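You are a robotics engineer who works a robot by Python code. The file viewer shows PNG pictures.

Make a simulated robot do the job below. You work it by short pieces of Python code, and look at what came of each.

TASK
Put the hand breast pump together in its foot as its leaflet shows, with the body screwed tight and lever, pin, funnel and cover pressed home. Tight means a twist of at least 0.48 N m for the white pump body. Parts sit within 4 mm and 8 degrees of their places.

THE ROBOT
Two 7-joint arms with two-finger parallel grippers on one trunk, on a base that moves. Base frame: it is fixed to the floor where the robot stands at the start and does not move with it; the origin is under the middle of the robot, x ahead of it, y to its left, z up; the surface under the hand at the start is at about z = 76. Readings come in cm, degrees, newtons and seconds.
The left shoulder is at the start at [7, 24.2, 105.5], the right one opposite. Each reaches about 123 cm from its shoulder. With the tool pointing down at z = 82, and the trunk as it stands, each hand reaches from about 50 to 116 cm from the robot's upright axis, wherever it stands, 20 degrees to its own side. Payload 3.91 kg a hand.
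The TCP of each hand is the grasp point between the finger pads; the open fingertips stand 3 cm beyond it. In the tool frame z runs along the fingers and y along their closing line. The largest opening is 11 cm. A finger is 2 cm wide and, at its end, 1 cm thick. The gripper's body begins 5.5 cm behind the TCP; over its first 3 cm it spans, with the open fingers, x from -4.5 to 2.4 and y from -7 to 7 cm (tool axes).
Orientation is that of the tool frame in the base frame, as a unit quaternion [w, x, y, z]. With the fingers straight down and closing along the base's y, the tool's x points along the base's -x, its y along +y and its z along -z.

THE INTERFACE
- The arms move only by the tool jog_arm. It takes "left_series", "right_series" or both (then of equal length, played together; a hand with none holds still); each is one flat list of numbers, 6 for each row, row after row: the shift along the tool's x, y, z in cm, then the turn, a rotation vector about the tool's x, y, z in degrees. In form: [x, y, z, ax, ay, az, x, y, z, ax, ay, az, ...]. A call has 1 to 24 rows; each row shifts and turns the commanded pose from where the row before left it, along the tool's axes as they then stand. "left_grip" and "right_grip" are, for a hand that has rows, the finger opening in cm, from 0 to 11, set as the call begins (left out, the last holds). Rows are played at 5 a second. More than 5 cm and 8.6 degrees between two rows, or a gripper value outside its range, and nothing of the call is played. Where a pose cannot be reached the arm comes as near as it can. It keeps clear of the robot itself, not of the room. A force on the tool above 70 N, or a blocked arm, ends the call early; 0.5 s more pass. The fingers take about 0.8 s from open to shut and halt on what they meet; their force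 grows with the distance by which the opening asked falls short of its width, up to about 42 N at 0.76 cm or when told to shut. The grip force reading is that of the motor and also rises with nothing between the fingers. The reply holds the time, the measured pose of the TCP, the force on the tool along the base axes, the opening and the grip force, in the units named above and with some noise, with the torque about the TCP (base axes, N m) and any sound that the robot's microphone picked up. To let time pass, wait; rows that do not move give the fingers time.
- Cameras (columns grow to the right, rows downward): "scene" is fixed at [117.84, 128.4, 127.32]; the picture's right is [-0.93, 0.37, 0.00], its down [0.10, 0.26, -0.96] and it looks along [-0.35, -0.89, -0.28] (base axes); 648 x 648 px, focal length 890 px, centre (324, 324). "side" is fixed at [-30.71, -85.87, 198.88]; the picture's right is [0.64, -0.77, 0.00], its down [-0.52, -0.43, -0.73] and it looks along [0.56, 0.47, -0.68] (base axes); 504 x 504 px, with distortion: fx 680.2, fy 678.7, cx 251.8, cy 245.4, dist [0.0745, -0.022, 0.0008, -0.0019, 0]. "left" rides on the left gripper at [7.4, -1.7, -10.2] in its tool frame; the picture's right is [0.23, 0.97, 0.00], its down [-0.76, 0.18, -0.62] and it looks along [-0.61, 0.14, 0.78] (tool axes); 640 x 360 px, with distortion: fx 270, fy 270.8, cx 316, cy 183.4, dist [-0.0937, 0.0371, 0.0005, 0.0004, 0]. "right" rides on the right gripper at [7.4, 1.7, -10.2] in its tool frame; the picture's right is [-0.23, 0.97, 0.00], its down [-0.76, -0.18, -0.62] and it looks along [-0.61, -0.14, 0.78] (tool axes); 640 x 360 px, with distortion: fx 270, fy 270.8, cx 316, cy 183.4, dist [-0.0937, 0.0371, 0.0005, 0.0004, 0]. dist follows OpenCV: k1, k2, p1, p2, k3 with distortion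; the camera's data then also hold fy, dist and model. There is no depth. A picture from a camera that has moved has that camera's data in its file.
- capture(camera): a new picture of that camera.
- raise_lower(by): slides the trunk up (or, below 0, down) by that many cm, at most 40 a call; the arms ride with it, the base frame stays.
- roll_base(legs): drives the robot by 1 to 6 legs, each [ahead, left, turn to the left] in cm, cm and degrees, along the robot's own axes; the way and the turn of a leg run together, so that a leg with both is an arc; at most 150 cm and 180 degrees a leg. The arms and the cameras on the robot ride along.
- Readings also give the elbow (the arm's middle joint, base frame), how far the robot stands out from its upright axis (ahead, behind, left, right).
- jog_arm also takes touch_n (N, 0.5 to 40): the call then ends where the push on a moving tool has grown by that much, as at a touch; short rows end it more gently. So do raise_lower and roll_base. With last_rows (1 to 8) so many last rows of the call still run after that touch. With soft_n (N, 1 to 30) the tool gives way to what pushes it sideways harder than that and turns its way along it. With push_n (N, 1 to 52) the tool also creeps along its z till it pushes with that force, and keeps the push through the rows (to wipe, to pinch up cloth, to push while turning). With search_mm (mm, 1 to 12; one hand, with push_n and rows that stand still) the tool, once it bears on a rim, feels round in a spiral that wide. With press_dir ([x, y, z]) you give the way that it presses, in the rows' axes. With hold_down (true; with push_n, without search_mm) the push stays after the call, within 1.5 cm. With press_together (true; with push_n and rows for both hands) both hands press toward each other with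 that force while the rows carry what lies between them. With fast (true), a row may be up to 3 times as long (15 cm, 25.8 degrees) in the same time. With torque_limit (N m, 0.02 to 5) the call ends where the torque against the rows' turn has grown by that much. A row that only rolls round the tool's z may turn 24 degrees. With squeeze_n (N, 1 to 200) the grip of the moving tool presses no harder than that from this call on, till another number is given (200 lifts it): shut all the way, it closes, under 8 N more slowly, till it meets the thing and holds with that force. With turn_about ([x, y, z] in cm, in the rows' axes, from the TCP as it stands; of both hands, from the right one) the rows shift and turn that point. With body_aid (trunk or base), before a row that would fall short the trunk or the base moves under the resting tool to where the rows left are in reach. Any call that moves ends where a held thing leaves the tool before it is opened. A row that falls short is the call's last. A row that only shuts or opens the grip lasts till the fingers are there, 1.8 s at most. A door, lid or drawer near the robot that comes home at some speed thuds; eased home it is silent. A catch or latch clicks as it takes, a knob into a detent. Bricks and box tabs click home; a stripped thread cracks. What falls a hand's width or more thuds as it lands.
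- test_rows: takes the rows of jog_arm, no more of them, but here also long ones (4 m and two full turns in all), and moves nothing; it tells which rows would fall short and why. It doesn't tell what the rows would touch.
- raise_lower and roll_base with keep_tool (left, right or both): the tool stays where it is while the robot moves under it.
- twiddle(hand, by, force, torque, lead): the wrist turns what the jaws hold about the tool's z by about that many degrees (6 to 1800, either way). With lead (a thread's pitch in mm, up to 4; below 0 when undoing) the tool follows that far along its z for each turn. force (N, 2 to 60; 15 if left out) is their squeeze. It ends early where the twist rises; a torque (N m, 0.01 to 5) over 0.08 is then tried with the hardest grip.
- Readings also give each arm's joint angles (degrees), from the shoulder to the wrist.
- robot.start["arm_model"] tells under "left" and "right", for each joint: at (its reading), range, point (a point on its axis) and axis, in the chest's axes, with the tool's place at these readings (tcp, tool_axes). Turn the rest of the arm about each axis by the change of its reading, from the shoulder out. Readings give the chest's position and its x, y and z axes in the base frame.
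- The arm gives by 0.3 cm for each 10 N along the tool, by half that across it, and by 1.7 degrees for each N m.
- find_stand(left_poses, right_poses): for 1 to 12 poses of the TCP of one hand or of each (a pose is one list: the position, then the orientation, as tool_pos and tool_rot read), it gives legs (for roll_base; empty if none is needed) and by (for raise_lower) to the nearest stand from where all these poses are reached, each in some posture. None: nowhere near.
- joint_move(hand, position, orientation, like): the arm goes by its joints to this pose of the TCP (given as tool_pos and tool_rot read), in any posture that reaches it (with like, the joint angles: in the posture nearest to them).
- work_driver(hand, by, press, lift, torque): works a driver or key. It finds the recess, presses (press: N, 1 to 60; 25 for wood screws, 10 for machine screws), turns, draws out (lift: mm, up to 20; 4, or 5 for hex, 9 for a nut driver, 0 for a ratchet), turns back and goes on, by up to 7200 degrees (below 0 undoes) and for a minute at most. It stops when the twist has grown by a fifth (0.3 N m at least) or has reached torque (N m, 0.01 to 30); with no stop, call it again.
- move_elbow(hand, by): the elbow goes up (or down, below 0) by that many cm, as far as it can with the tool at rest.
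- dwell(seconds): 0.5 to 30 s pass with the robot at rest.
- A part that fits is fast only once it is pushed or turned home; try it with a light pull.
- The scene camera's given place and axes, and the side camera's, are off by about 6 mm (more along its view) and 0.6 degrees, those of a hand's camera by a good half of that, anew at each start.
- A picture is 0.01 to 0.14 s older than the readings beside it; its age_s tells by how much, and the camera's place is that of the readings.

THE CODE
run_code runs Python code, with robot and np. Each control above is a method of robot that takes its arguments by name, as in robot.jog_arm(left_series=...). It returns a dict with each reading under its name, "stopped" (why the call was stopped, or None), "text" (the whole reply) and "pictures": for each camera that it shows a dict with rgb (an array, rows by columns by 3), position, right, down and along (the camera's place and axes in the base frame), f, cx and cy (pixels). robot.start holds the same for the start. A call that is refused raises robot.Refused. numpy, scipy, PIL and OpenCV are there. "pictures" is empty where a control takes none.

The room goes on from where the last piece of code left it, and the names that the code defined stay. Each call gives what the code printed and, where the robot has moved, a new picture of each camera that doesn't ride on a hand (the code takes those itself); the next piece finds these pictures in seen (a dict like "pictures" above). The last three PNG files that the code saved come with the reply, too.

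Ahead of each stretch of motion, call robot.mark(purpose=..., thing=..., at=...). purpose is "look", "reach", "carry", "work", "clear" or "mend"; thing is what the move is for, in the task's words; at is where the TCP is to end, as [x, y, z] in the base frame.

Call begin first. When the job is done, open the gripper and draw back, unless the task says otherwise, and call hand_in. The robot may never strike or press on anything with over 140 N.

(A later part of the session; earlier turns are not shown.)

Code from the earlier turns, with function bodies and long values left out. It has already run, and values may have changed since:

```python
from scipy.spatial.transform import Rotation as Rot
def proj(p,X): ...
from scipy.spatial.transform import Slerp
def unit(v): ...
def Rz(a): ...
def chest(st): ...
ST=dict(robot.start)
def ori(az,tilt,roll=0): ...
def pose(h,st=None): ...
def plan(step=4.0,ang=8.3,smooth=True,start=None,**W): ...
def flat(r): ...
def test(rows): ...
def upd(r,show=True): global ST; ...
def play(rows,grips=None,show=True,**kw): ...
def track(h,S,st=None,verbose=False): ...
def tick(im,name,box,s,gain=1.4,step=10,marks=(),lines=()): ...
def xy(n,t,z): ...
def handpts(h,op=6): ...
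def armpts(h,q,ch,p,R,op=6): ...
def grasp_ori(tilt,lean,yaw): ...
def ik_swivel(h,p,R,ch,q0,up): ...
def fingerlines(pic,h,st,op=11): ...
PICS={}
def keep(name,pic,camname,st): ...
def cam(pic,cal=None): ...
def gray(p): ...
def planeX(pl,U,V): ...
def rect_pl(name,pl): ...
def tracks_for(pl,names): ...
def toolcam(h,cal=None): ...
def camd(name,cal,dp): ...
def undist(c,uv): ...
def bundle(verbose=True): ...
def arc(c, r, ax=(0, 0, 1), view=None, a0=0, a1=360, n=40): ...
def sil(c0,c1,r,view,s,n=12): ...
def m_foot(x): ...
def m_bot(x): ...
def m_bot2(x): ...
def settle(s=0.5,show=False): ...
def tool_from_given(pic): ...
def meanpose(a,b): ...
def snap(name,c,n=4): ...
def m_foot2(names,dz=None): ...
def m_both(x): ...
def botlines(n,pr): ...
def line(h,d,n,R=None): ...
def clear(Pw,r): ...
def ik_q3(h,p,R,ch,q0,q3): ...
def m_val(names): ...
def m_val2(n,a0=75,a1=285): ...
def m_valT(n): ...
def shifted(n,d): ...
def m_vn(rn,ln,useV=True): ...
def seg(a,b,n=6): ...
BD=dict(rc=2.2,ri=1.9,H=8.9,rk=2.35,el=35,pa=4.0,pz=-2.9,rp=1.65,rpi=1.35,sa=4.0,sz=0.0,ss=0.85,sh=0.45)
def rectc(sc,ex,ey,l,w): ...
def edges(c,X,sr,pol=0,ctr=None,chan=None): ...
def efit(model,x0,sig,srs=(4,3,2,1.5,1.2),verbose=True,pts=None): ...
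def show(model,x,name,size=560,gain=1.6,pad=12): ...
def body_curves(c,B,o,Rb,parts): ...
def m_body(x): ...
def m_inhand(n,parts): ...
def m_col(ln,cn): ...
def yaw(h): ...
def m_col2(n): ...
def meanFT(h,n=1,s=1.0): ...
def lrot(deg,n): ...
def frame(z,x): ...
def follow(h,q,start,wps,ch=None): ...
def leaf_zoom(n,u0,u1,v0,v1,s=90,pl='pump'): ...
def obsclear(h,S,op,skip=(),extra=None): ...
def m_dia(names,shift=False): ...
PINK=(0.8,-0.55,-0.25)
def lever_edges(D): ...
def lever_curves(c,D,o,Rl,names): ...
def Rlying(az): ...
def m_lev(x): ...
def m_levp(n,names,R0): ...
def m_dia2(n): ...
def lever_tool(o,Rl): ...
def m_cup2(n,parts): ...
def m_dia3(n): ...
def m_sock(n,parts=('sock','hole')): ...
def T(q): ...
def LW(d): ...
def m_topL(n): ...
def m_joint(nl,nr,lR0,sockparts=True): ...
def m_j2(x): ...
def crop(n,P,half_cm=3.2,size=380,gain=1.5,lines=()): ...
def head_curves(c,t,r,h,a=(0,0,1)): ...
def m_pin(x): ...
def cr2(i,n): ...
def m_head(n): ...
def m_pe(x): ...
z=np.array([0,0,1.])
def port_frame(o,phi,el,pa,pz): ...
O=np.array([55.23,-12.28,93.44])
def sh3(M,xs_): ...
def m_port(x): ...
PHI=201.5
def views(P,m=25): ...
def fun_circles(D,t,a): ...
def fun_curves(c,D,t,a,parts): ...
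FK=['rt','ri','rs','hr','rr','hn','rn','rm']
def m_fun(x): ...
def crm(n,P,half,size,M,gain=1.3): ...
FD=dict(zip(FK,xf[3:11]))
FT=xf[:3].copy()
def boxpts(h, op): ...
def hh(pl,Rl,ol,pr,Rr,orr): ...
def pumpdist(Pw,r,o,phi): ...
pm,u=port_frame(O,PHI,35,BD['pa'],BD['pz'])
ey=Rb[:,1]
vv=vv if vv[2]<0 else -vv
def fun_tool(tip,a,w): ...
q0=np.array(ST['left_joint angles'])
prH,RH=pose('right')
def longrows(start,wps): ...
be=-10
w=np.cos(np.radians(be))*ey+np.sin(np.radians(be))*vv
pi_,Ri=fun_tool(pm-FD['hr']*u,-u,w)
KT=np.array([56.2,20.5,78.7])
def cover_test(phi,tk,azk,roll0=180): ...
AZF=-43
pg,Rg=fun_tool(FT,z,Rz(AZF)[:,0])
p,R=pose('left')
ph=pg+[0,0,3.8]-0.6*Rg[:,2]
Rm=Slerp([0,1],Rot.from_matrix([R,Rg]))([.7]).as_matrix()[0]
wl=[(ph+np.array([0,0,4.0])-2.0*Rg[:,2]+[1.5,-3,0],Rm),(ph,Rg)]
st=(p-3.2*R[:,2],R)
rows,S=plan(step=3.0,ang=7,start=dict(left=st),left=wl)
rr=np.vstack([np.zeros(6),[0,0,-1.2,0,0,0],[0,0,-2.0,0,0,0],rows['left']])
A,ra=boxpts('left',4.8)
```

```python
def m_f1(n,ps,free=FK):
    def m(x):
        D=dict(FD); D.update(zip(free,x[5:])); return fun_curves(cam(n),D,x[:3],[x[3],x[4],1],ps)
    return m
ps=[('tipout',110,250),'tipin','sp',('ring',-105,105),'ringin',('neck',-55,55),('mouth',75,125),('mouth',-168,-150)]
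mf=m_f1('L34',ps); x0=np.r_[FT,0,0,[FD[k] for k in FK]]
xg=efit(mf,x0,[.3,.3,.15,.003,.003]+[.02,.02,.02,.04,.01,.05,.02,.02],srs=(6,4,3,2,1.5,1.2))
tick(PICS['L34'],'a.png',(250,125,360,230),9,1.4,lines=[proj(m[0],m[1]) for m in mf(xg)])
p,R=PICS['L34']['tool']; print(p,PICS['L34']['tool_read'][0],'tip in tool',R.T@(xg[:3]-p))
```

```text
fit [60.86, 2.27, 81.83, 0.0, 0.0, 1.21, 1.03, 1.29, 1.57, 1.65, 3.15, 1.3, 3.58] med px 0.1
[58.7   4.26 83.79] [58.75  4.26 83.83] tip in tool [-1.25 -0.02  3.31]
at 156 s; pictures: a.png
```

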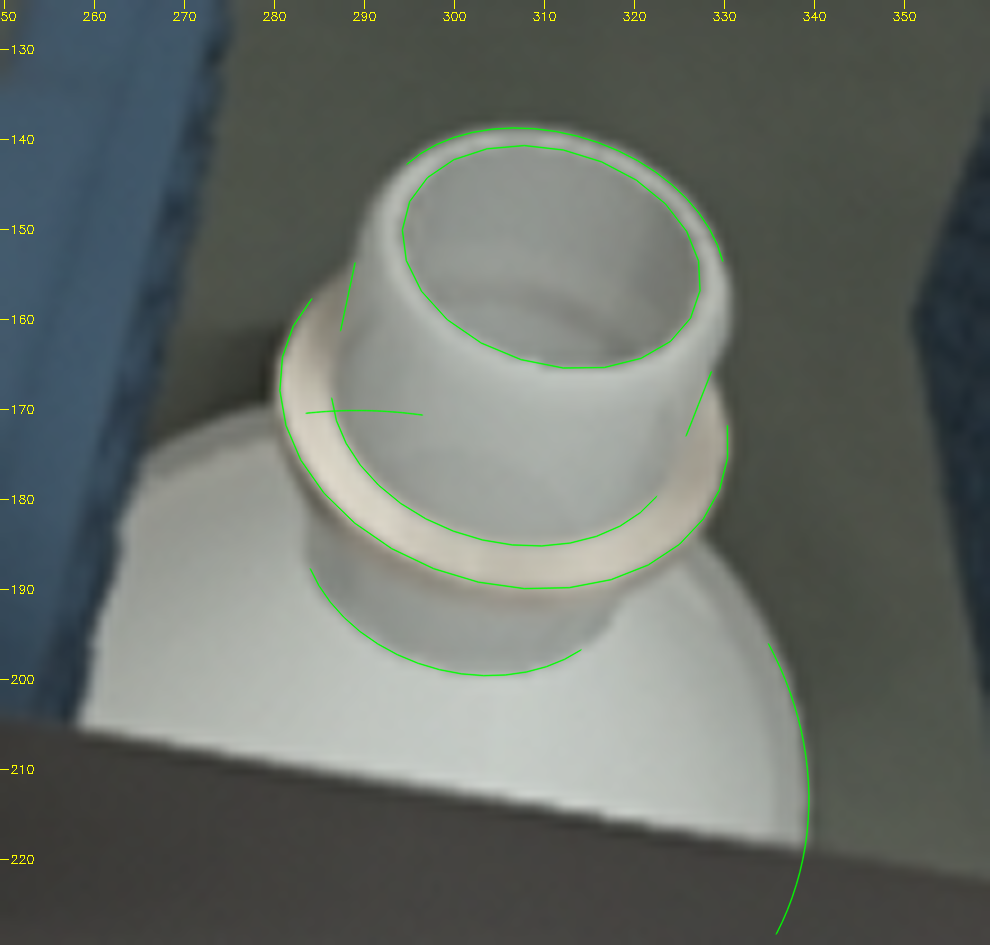

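```python
FD.update(zip(FK,xg[5:])); DC=2.42
pg,Rg=fun_tool(xg[:3],z,Rz(AZF)[:,0]); d=pg-PICS['L34']['tool'][0]; p,R=pose('left'); print(d)
rows=[np.r_[R.T@(d*[.6,.6,.42]),0,0,0],np.r_[R.T@(d*[.4,.4,.36]),0,0,0],np.r_[R.T@(d*[0,0,.22]),0,0,0]]
r=upd(robot.jog_arm(left_series=flat(rows),left_grip=4.3))
snap('L35','left'); p,R=PICS['L35']['tool']
ps=[('tipout',110,250),'tipin',('ring',-70,100),('ringin',-60,60),('neck',-50,55)]
mf=m_f1('L35',ps,[]); xg2=efit(mf,xg[:5],[.2,.2,.2,.003,.003],srs=(5,4,3,2,1.5,1.2))
tick(PICS['L35'],'a.png',(240,70,400,220),6,1.4,lines=[proj(m[0],m[1]) for m in mf(xg2)])
print('tip in tool',R.T@(xg2[:3]-p),'wanted',Rg.T@(xg[:3]-pg))
```

```text
[ 0.6  -0.53 -3.89]
t 156.9 stopped: None
  left [59.1, 3.47, 79.89] [0.226, 0.728, -0.286, 0.58] F [-0.3, -0.5, 0.2] T [0.0, 0.03, -0.01] open 4.25 0.0 q [-10.0, 18.5, -26.0, 106.2, -119.6, 17.6, -50.6]
  right [55.28, -12.17, 98.07] [-0.001, -0.186, 0.983, -0.001] F [-1.0, -0.3, 1.0] T [0.0, 0.02, 0.01] open 1.35 29.7 q [67.7, 45.7, -94.4, 125.3, -114.8, 82.9, -119.7]
   left joints allow a turn about the tool's z of: [170.0, -80.0]
fit [60.72, 2.14, 81.88, -0.0, -0.0] med px 0.12
tip in tool [ 2.53 -0.06  1.59] wanted [ 2.36 -0.    1.66]
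at 157 s; pictures: scene, side, a.png
```

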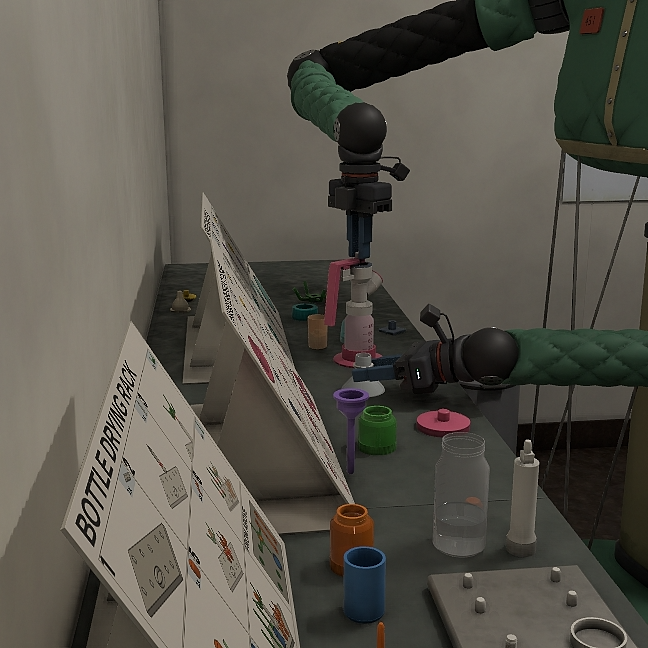

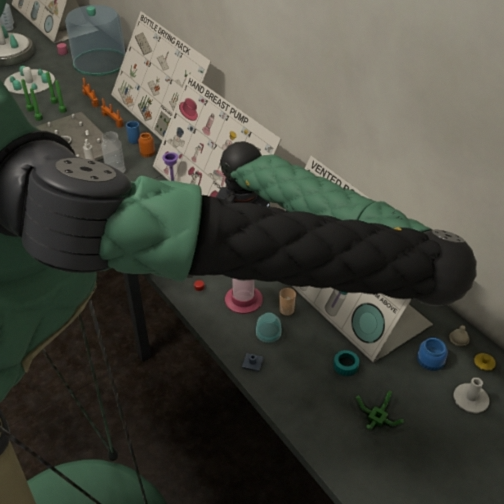

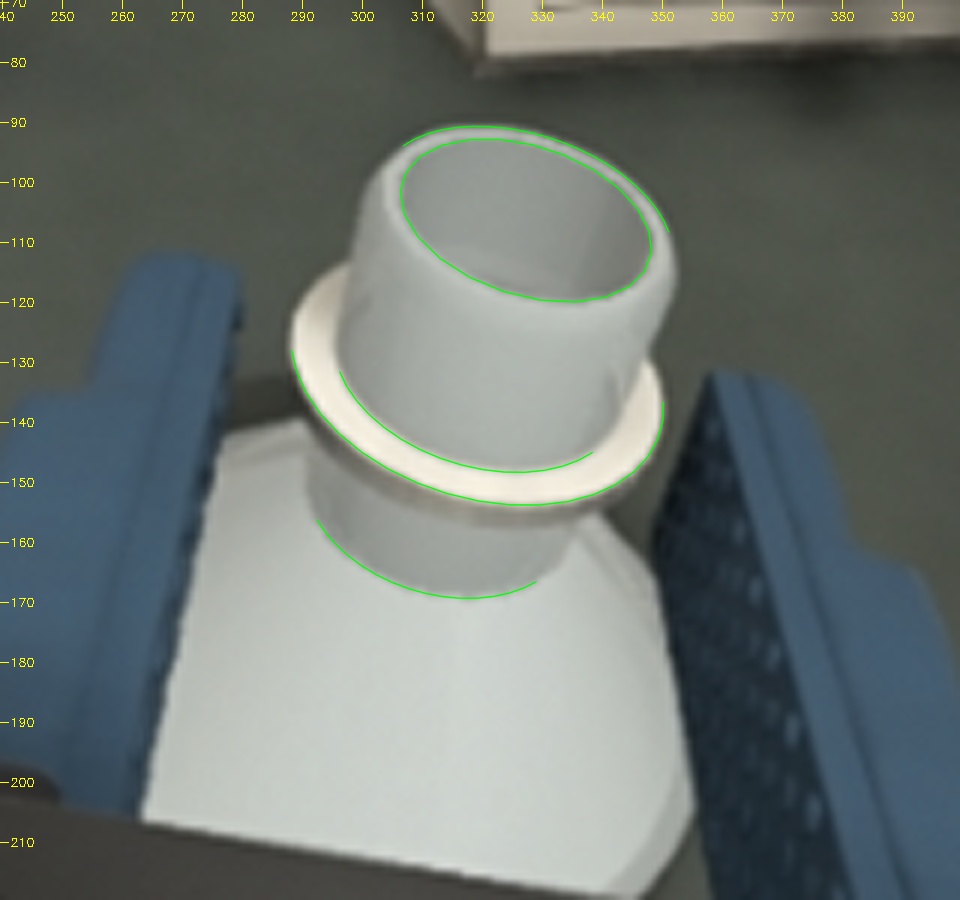

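```python
r=upd(robot.jog_arm(left_series=flat([np.r_[0.16,-0.05,-0.05,0,0,0],np.zeros(6)]),left_grip=0.0,squeeze_n=20))
if ST['left_gripper_force']<16: settle(0.5,True)
snap('L36','left'); p,R=PICS['L36']['tool']
ps=[('tipout',110,250),'tipin',('ring',-50,70),('ringin',-60,60),('neck',-50,55)]
mf=m_f1('L36',ps,[]); xg3=efit(mf,xg2[:5],[.2,.2,.2,.03,.03],srs=(5,4,3,2,1.5,1.2))
tick(PICS['L36'],'a.png',(240,70,400,220),6,1.4,lines=[proj(m[0],m[1]) for m in mf(xg3)])
print('tip in tool',R.T@(xg3[:3]-p))
```

```text
t 158.1 stopped: None
  left [59.35, 3.61, 80.07] [0.225, 0.728, -0.288, 0.58] F [1.1, 1.6, -0.3] T [-0.01, 0.02, -0.04] open 3.15 20.7 q [-9.8, 18.7, -26.1, 106.3, -119.6, 17.9, -50.6]
  right [55.3, -12.17, 98.06] [-0.001, -0.186, 0.983, -0.001] F [-0.1, -0.3, 0.8] T [-0.05, 0.0, -0.01] open 1.35 29.7 q [67.7, 45.7, -94.4, 125.3, -114.8, 82.9, -119.7]
   left joints allow a turn about the tool's z of: [170.0, -80.0]
fit [60.76, 2.24, 81.96, 0.0, -0.0] med px 0.12
tip in tool [ 2.38 -0.03  1.57]
at 158 s; pictures: scene, side, a.png
```

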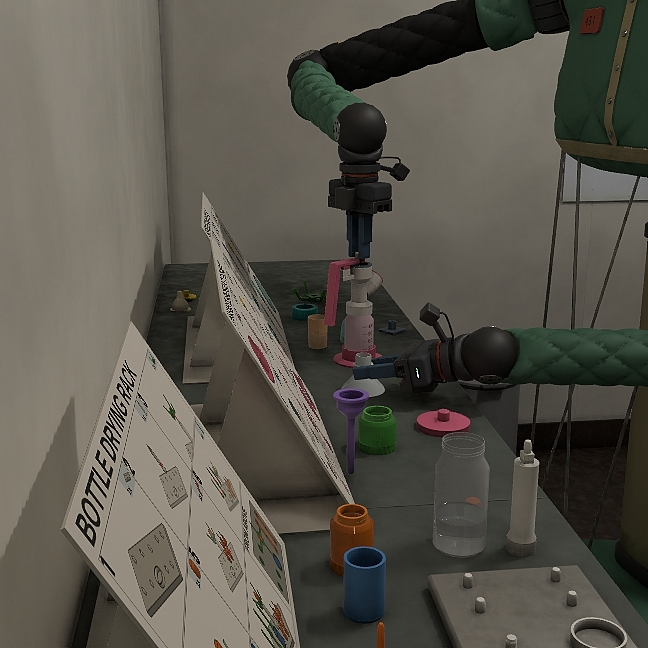

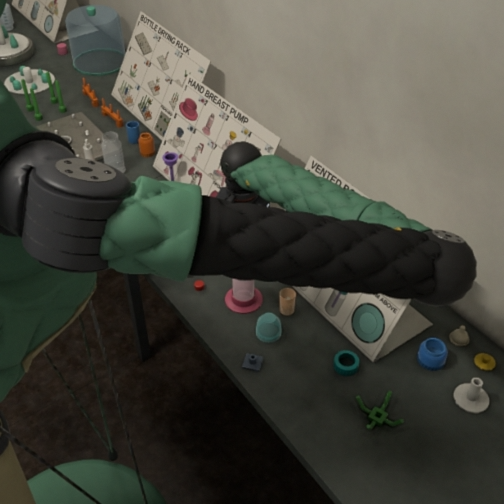

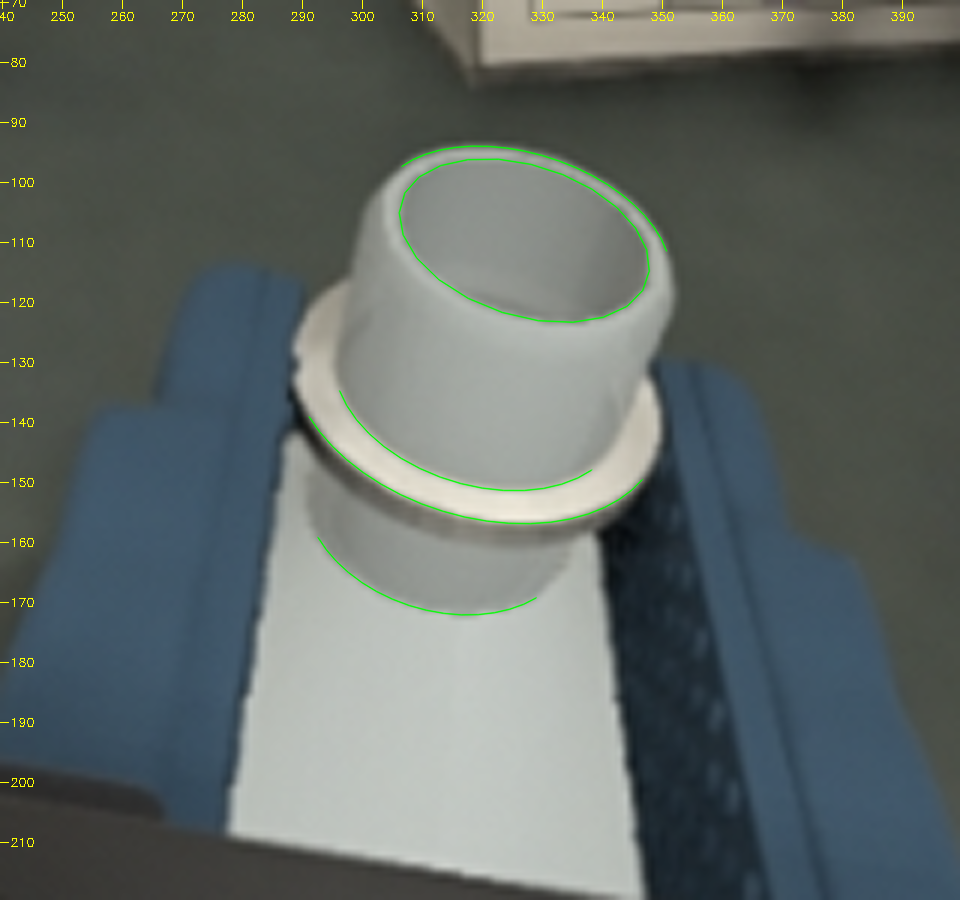

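```python
p,R=PICS['L36']['tool']; FTT=R.T@(xg3[:3]-p); FAT=R.T@z      # tip and axis in the tool
def fun_pose(tip,a,w):
    # tool pose for funnel tip, axis a and finger direction w (perpendicular part)
    Rw=frame(a,w); Rt=frame(FAT,[0,0,1]); R=Rw@Rt.T; return tip-R@FTT,R
def funpts():
    out=[]
    for d_,r_ in ((0,1.3),(1.6,1.65),(4.5,2.45),(5.94,3.6)): out.append(arc(FTT-d_*FAT,r_,FAT,n=16))
    return np.vstack(out)
# port as the right camera sees it now
def m_portR(n):
    def m(x):
        pm,u=port_frame(x[:3],x[3],35,BD['pa'],BD['pz']); c=cam(n); v=c['position']; t=x[:3]+[0,0,.21]
        return [(c,arc(pm,1.42,u,v,0,360,30),1,pm,[-.6,.7,.3]),(c,arc(t,1.55,z,v,-60,60,16),-1,t),(c,arc(t,2.19,z,v,95,110,5),1,t),(c,arc(t,2.19,z,v,-110,-95,5),1,t)]
    return m
mp=m_portR('R33'); xr=efit(mp,np.r_[O,PHI],[.2,.2,.2,2],srs=(4,3,2,1.5))
tick(PICS['R33'],'a.png',(260,10,370,140),6,1.5,lines=[proj(m[0],m[1]) for m in mp(xr)])
PHI=xr[3]; Rb=Rz(PHI); O=np.r_[xr[:2],93.44]; pm,u=port_frame(O,PHI,35,BD['pa'],BD['pz']); ey=Rb[:,1]; vv=np.cross(ey,u); vv=vv if vv[2]<0 else -vv
be=-10; wI=np.cos(np.radians(be))*ey+np.sin(np.radians(be))*vv
pI,RI=fun_pose(pm+1.0*u,-u,wI); p,R=pose('left')
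SL=lambda t:Slerp([0,1],Rot.from_matrix([R,RI]))([t]).as_matrix()[0]
def at(tip,t): Q=SL(t); return np.array(tip)-Q@FTT,Q
wl=[at([58.8,1.0,89.5],.2),at([53.0,-3.5,92.3],.55),at(pm+2.8*u-4.5*ey,.9),at(pm+2.0*u-0.8*ey,1),(pI,RI)]
rows,S=plan(step=3.0,ang=8.4,start=dict(left=(p+[0,0,2.5],R)),left=wl)
rr=np.vstack([np.r_[R.T@[0,0,2.5],0,0,0],rows['left']]); print(test(dict(left=rr)))
FP=funpts(); print(obsclear('left',S,3.2,('funnel','pump'),FP))
A,ra=boxpts('left',3.2); A2=np.r_[A,FP]; ra2=np.r_[ra,np.zeros(len(FP))]
tr=track('left',S)
for (a_,b_),t_ in zip(zip(*S['left']),tr): print(np.round(a_+b_@FTT,1),min(pumpdist(a_+A2@b_.T,ra2,O,PHI).values()),hh(a_,b_,3.2,*pose('right'),1.35)[0],'tip from mouth',np.round(np.array([u,ey,vv])@(a_+b_@FTT-pm),1),np.round(t_[0]))
```

```text
fit [55.14, -12.19, 93.9, 201.67] med px 0.22
17 rows: every row is in reach
{'counter': (2.6, 0)}
[60.9  2.2 84.5] 8.3 15.8 tip from mouth [-15.7 -11.3  -3.4] [ -10.   16.  -24.  108. -124.   22.  -48.]
[60.2  1.8 86.2] 7.3 14.2 tip from mouth [-14.1 -11.2  -4.3] [ -11.   15.  -22.  111. -123.   27.  -41.]
[59.6  1.5 87.7] 6.2 12.4 tip from mouth [-12.6 -11.1  -5.1] [ -11.   15.  -21.  113. -121.   32.  -35.]
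[58.9  1.  89.3] 5.7 10.6 tip from mouth [-11.  -10.9  -5.9] [ -12.   14.  -20.  115. -119.   37.  -28.]
[57.9  0.3 90. ] 4.6 9.3 tip from mouth [ -9.7 -10.6  -5.9] [ -12.   14.  -19.  115. -117.   40.  -23.]
[56.9 -0.5 90.5] 3.4 8.1 tip from mouth [ -8.4 -10.2  -5.6] [ -12.   13.  -19.  116. -114.   42.  -18.]
[55.8 -1.3 91. ] 2.8 7.2 tip from mouth [-7.  -9.9 -5.3] [ -13.   12.  -19.  117. -111.   45.  -13.]
[54.8 -2.1 91.5] 2.6 6.5 tip from mouth [-5.7 -9.5 -4.9] [ -13.   12.  -19.  117. -107.   47.   -8.]
[53.7 -3.  92. ] 2.8 6.0 tip from mouth [-4.3 -9.1 -4.6] [ -14.   11.  -19.  117. -104.   49.   -4.]
[52.6 -4.  92.3] 3.5 5.4 tip from mouth [-3.  -8.6 -4. ] [ -15.   10.  -19.  117. -101.   50.    1.]
[51.7 -5.2 92.3] 3.9 5.0 tip from mouth [-1.9 -7.8 -3.3] [-15.   9. -19. 117. -98.  51.   5.]
[50.7 -6.4 92.3] 3.7 4.9 tip from mouth [-0.8 -7.  -2.5] [-16.   8. -19. 116. -94.  52.   8.]
[49.7 -7.7 92.3] 3.6 5.1 tip from mouth [ 0.3 -6.2 -1.7] [-17.   6. -20. 115. -91.  53.  12.]
[48.7 -9.  92.3] 4.0 5.6 tip from mouth [ 1.5 -5.4 -0.9] [-18.   5. -20. 115. -88.  53.  16.]
[ 47.7 -10.3  92.3] 4.6 6.2 tip from mouth [ 2.7 -4.5 -0.1] [-18.   3. -21. 114. -85.  54.  20.]
[ 48.7 -12.3  92.1] 3.4 5.2 tip from mouth [ 2.3 -2.3  0. ] [-17.   1. -21. 111. -82.  54.  24.]
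[ 50.6 -14.   91.3] 1.9 3.5 tip from mouth [ 1.  0. -0.] [-15.  -1. -21. 107. -79.  54.  26.]
at 158 s; pictures: scene, side, a.png
```

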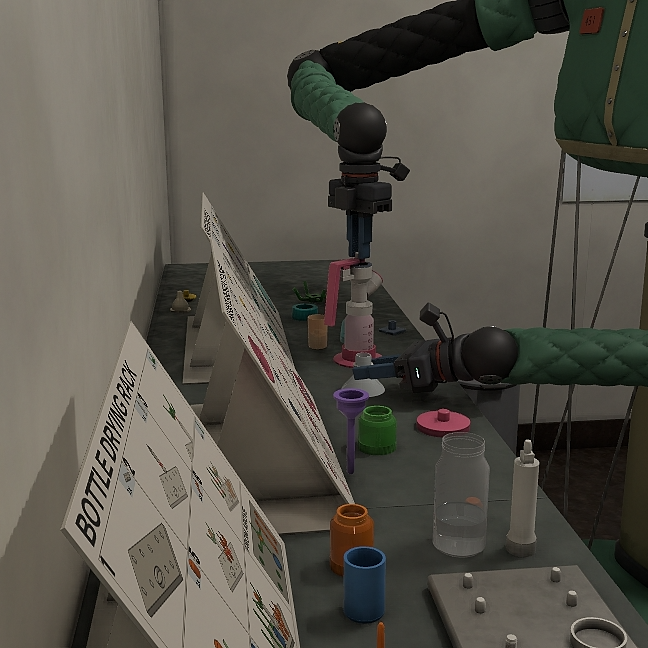

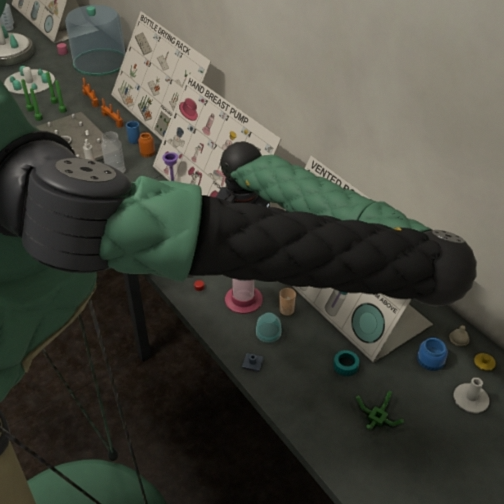

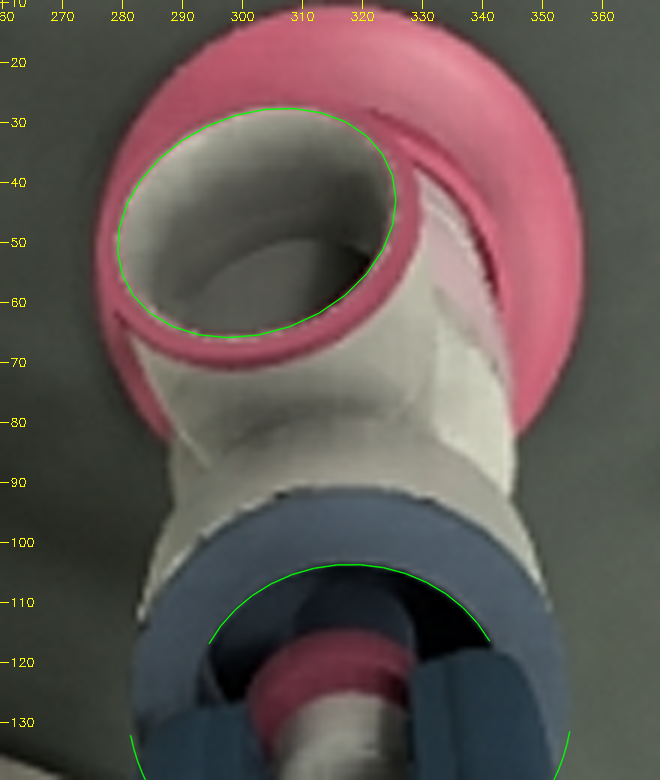

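```python
rows,S=plan(step=2.2,ang=8.4,start=dict(left=(p+[0,0,2.0],R)),left=wl)
rr=np.vstack([np.r_[R.T@[0,0,2.0],0,0,0],rows['left']]); t=test(dict(left=rr)); assert 'every row' in t
robot.mark(purpose='carry',thing='funnel',at=[float(v) for v in pI-2.57*u])
r=play(dict(left=rr))
snap('L37','left'); snap('R34','right')
tick(PICS['L37'],'a.png',(230,0,450,200),5,1.4)
tick(PICS['R34'],'b.png',(240,0,400,160),6,1.5)
```

```text
t 162.1 stopped: None
  left [48.2, -12.86, 92.26] [0.787, 0.552, 0.252, -0.116] F [0.1, -0.6, -0.7] T [0.03, 0.01, 0.03] open 3.15 20.1 q [-15.9, -1.0, -20.8, 108.4, -80.0, 54.8, 26.1]
  right [55.34, -12.1, 97.93] [-0.001, -0.186, 0.983, -0.001] F [0.5, 0.1, 1.1] T [0.0, 0.02, 0.01] open 1.35 29.8 q [67.7, 45.5, -94.4, 125.2, -114.9, 82.9, -119.6]
   left joints allow a turn about the tool's z of: [20.0, -250.0]
at 162 s; pictures: scene, side, a.png, b.png
```

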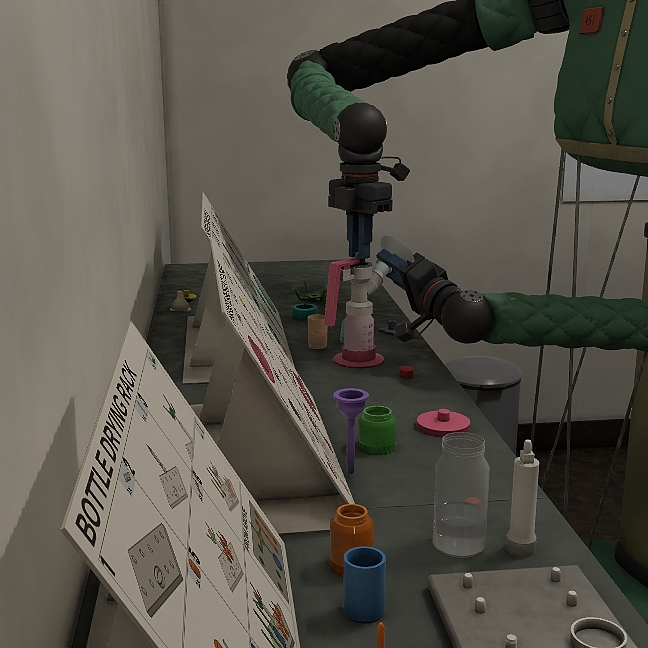

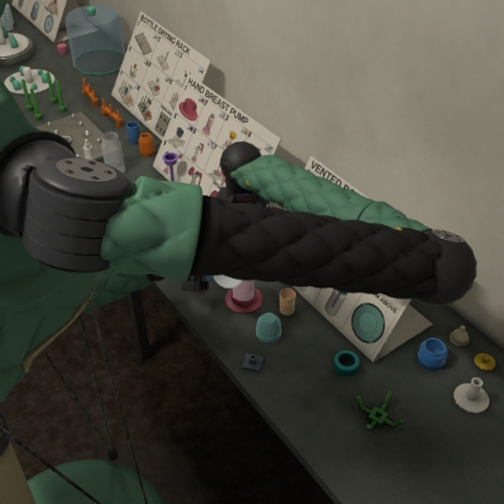

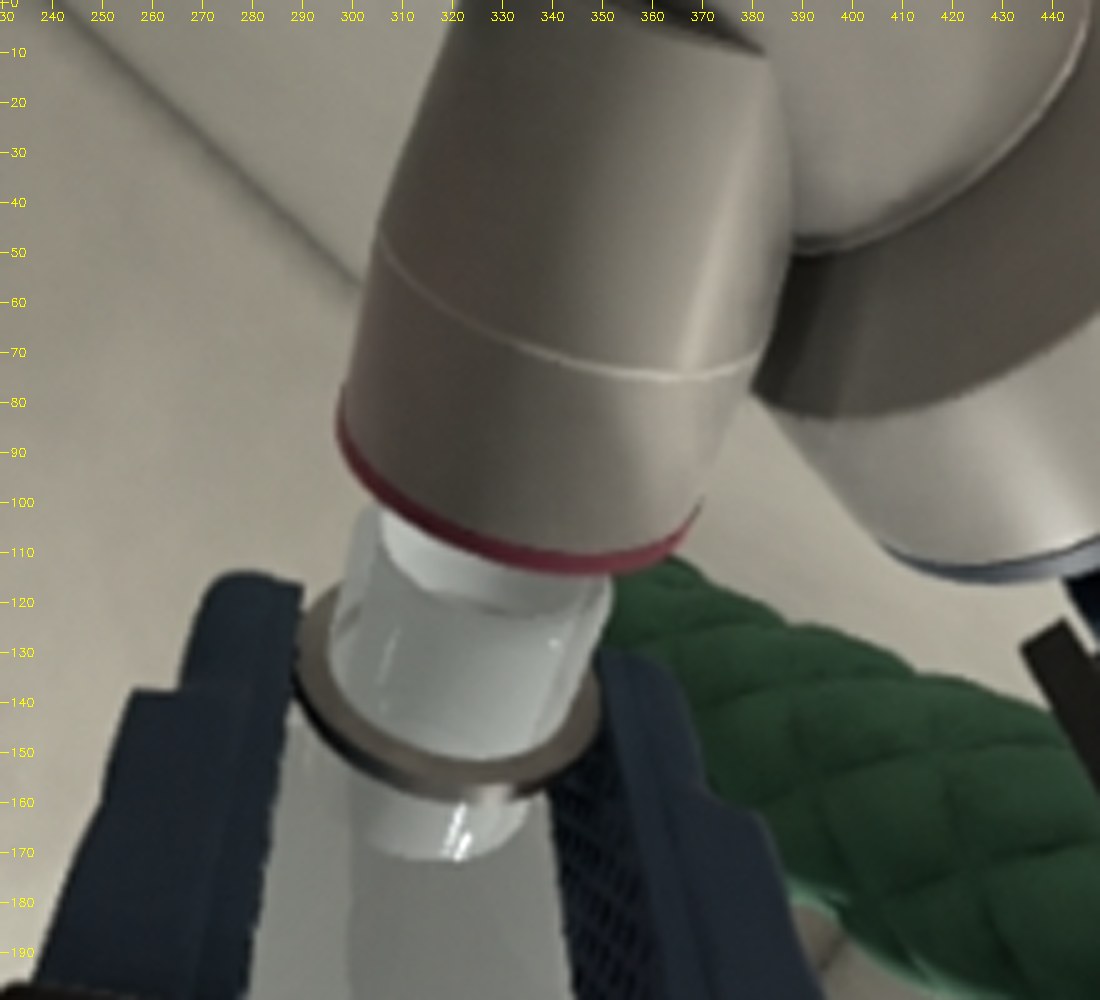

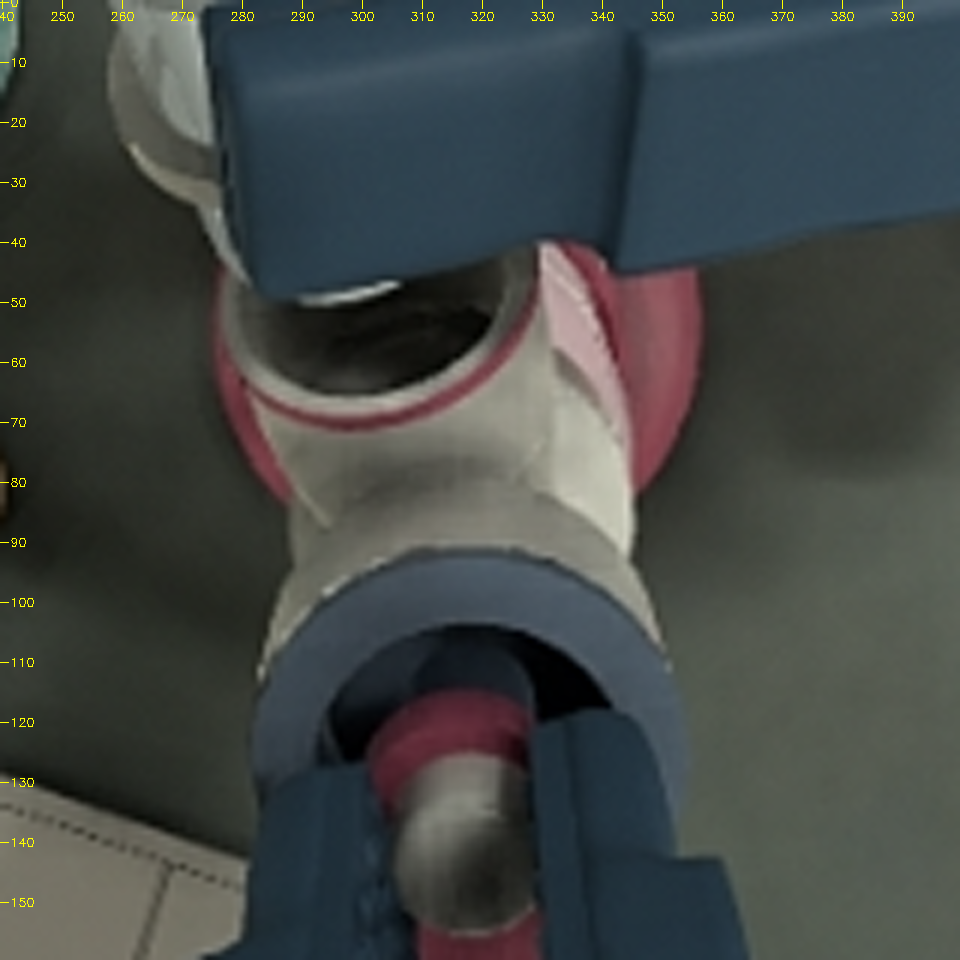

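```python
pl,Rl_=PICS['L37']['tool']; tipw=pl+Rl_@FTT; aw=Rl_@FAT; B3=np.array([u,ey,vv])
print('by readings',B3@(tipw-pm),B3@aw)
def m_fp(nl,nr):
    def m(x):
        t=pm+x[:3]@B3; a=unit(-u+x[3]*ey+x[4]*vv); cl=shifted(nl,x[5:8]); cr=shifted(nr,x[8:11]); vl=cl['position']; vr=cr['position']
        u2=unit(u+x[11]*ey+x[12]*vv); f=O+[0,0,.21]; rg=t-a*FD['hr']
        out=[(cl,arc(pm,1.66,u2,vl,-80,80,24),1,pm-u,PINK),(cl,sil(pm-.4*u2,pm-1.7*u2,1.635,vl,SL_,8),-1,pm-u)]
        out+=[(cl,arc(rg,FD['rs'],a,vl,-70,70,16),1,rg),(cl,sil(t-.4*a,t-1.0*a,FD['rs'],vl,-SL_,5),-1,t-a),(cl,sil(t-.4*a,t-1.1*a,FD['rs'],vl,SL_,5),1,t-a),(cl,arc(t-a*FD['hn'],FD['rn'],a,vl,-35,50,12),1,t-a*FD['hn'])]
        out+=[(cr,arc(pm,1.42,u2,vr,-70,70,20),-1,pm),(cr,arc(f,1.55,z,vr,-60,60,16),-1,f),(cr,arc(f,2.19,z,vr,95,110,5),1,f),(cr,arc(f,2.19,z,vr,-110,-95,5),1,f)]
        out+=[(cr,arc(rg,FD['rr'],a,vr,*ARR,12),1,rg),(cr,sil(t-.35*a,t-1.1*a,FD['rs'],vr,SR_,6),1,t-a),(cr,arc(t,FD['rt'],a,vr,165,195,6),1,t-.3*a)]
        return out
    return m
SL_=1; SR_=1; ARR=(100,150)
vl=cam('L37')['position']; vr=cam('R34')['position']
if proj(cam('L37'),sil(pm,pm-u,1.6,vl,1))[0,0]>proj(cam('L37'),sil(pm,pm-u,1.6,vl,-1))[0,0]: SL_=-1
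if proj(cam('R34'),sil(tipw,tipw-aw,1.3,vr,1))[0,0]>proj(cam('R34'),sil(tipw,tipw-aw,1.3,vr,-1))[0,0]: SR_=-1
ARR=(100*SR_,135*SR_)
mfp=m_fp('L37','R34'); x0=np.r_[B3@(tipw-pm),(B3@aw)[1:],0,0,0,0.05,0,-.1,0,0]
def shfp(M,nl,nr):
    tick(PICS[nl],'a.png',(270,30,400,190),7,1.4,lines=[proj(m[0],m[1]) for m in M if m[0]['cam']=='left'])
    tick(PICS[nr],'b.png',(245,0,365,140),7,1.5,lines=[proj(m[0],m[1]) for m in M if m[0]['cam']=='right'])
shfp(mfp(x0),'L37','R34')
```

```text
by readings [ 1.    0.04 -0.  ] [-1.  0.  0.]
at 162 s; pictures: a.png, b.png
```

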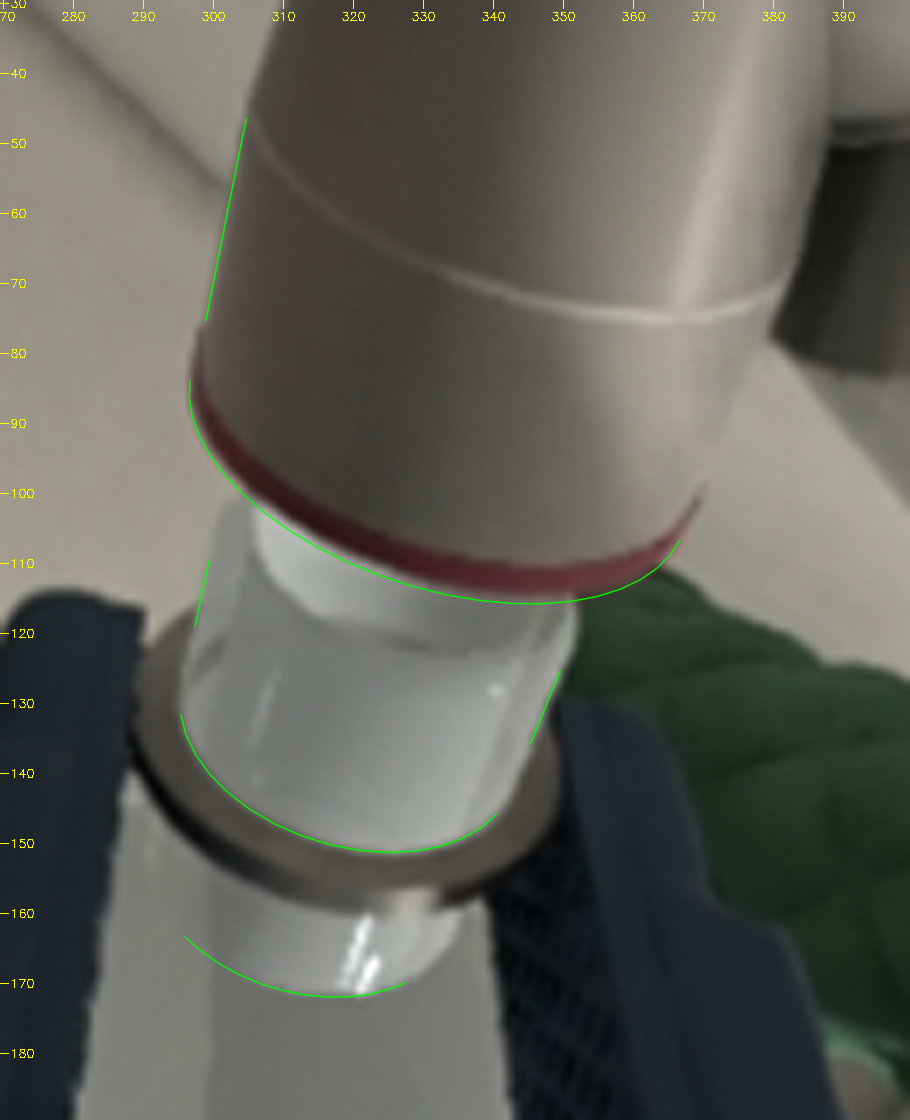

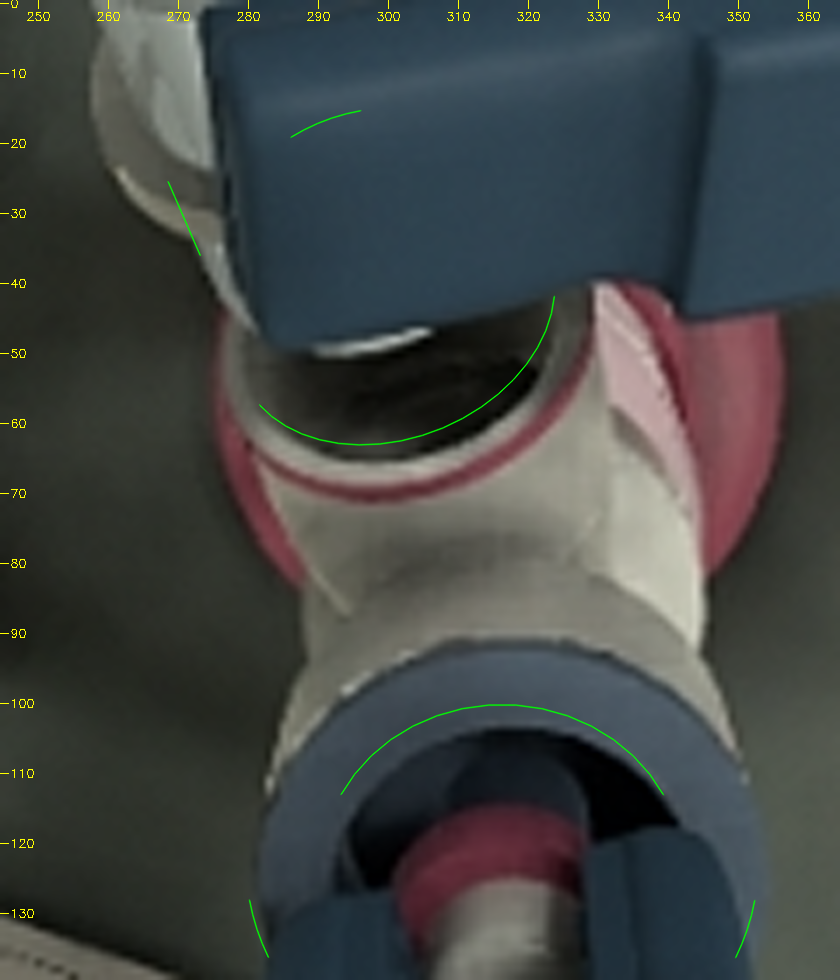

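```python
def m_fp(nl,nr):
    def m(x):
        t=pm+x[:3]@B3; a=unit(-u+x[3]*ey+x[4]*vv); cl=shifted(nl,x[5:8]); cr=shifted(nr,x[8:11]); vl=cl['position']; vr=cr['position']
        u2=unit(u+x[11]*ey+x[12]*vv); f=O+[0,0,.21]; rg=t-a*FD['hr']
        out=[(cl,arc(pm,1.66,u2,vl,-80,80,24),1,pm-u,PINK),(cl,sil(pm-.4*u2,pm-1.7*u2,1.635,vl,SL_,8),-1,pm-u),(cl,arc(pm-.27*u2,1.66,u2,vl,-60,60,16),-1,pm-2*u,[1,-.7,-.3])][:2]
        out+=[(cl,arc(rg,FD['rs'],a,vl,-70,70,16),1,rg),(cl,sil(t-.4*a,t-1.0*a,FD['rs'],vl,-SL_,5),-1,t-a),(cl,sil(t-.3*a,t-.9*a,FD['rs'],vl,SL_,5),1,t-a),(cl,arc(t-a*FD['hn'],FD['rn'],a,vl,-15,50,12),1,t-a*FD['hn'])]
        out+=[(cr,arc(pm,1.42,u2,vr,-60,50,20),-1,pm),(cr,arc(f,1.55,z,vr,-60,60,16),-1,f),(cr,arc(f,2.19,z,vr,95,110,5),1,f),(cr,arc(f,2.19,z,vr,-110,-95,5),1,f)]
        out+=[(cr,arc(rg,FD['rr'],a,vr,45*SR_,100*SR_,12),1,rg),(cr,sil(t-.25*a,t-.7*a,FD['rs'],vr,SR_,6),1,t-a),(cr,arc(t,FD['rt'],a,vr,-20,20,8),1,t-.3*a)]
        return out
    return m
mfp=m_fp('L37','R34'); x0=np.r_[1.05,0.04,0,0,0,0,0,0,0.0,-.08,-.35,0,0]
xi=efit(mfp,x0,[.2,.2,.2,.02,.02,.15,.15,.15,.2,.2,.2,.01,.01],srs=(4,3,2,1.5,1.2))
shfp(mfp(xi),'L37','R34')
```

```text
fit [1.02, 0.03, 0.01, -0.01, 0.0, -0.05, -0.13, 0.09, -0.02, -0.11, -0.38, -0.01, 0.0] med px 0.11
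at 162 s; pictures: a.png, b.png
```

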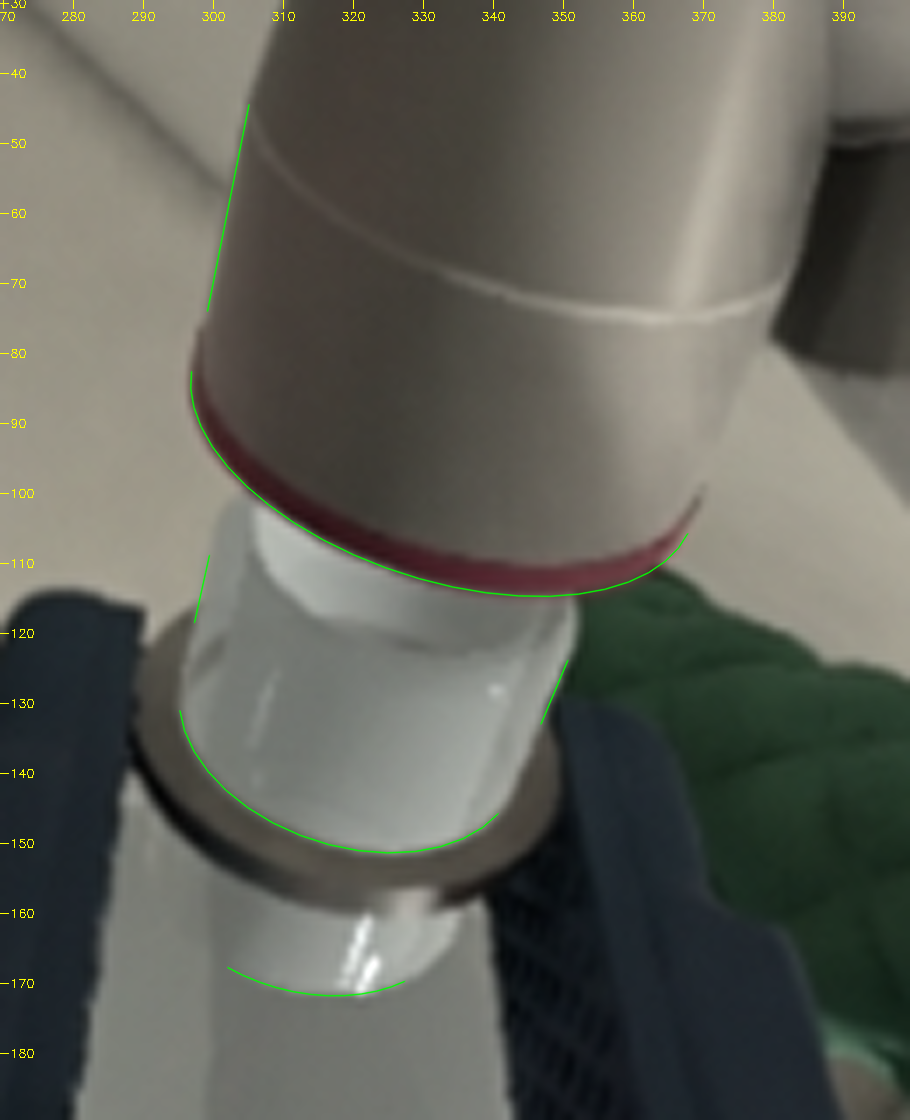

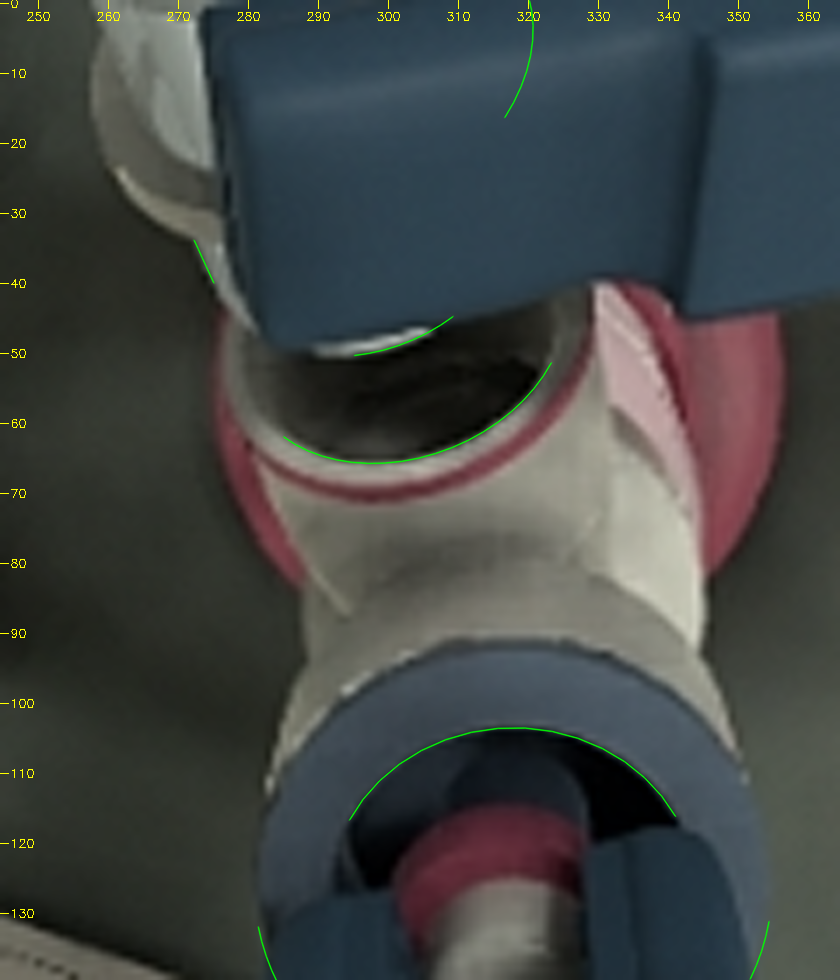

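```python
p,R=pose('left'); pF0=p.copy()
robot.mark(purpose='work',thing='funnel',at=[float(v) for v in p-2.62*u])
rows=[np.r_[R.T@(-.45*u-.03*ey),0,0,0]]+[np.r_[R.T@(-.45*u),0,0,0]]*2+[np.r_[R.T@(-.26*u),0,0,0]]*5
r=upd(robot.jog_arm(left_series=flat(rows),touch_n=5.0))
print('moved',B3@(pose('left')[0]-pF0),'force',B3@np.array(ST['left_wrist_force']))
snap('L38','left'); snap('R35','right')
tick(PICS['L38'],'a.png',(230,20,450,220),5,1.4)
tick(PICS['R35'],'b.png',(240,0,400,160),6,1.5)
```

```text
t 164.0 stopped: None
  left [50.08, -11.93, 90.86] [0.788, 0.55, 0.251, -0.115] F [-2.8, 0.3, 4.0] T [-0.07, -0.03, -0.05] open 3.15 20.2 q [-14.2, -1.4, -19.3, 105.6, -78.6, 56.5, 25.0]
  right [55.38, -12.14, 97.93] [-0.001, -0.186, 0.983, -0.001] F [1.4, 0.8, 0.4] T [-0.01, -0.07, 0.0] open 1.35 29.4 q [67.7, 45.5, -94.4, 125.2, -114.9, 82.9, -119.6]
   left joints allow a turn about the tool's z of: [30.0, -250.0]
moved [-2.52 -0.17 -0.05] force [ 4.34 -1.31 -1.85]
at 164 s; pictures: scene, side, a.png, b.png
```

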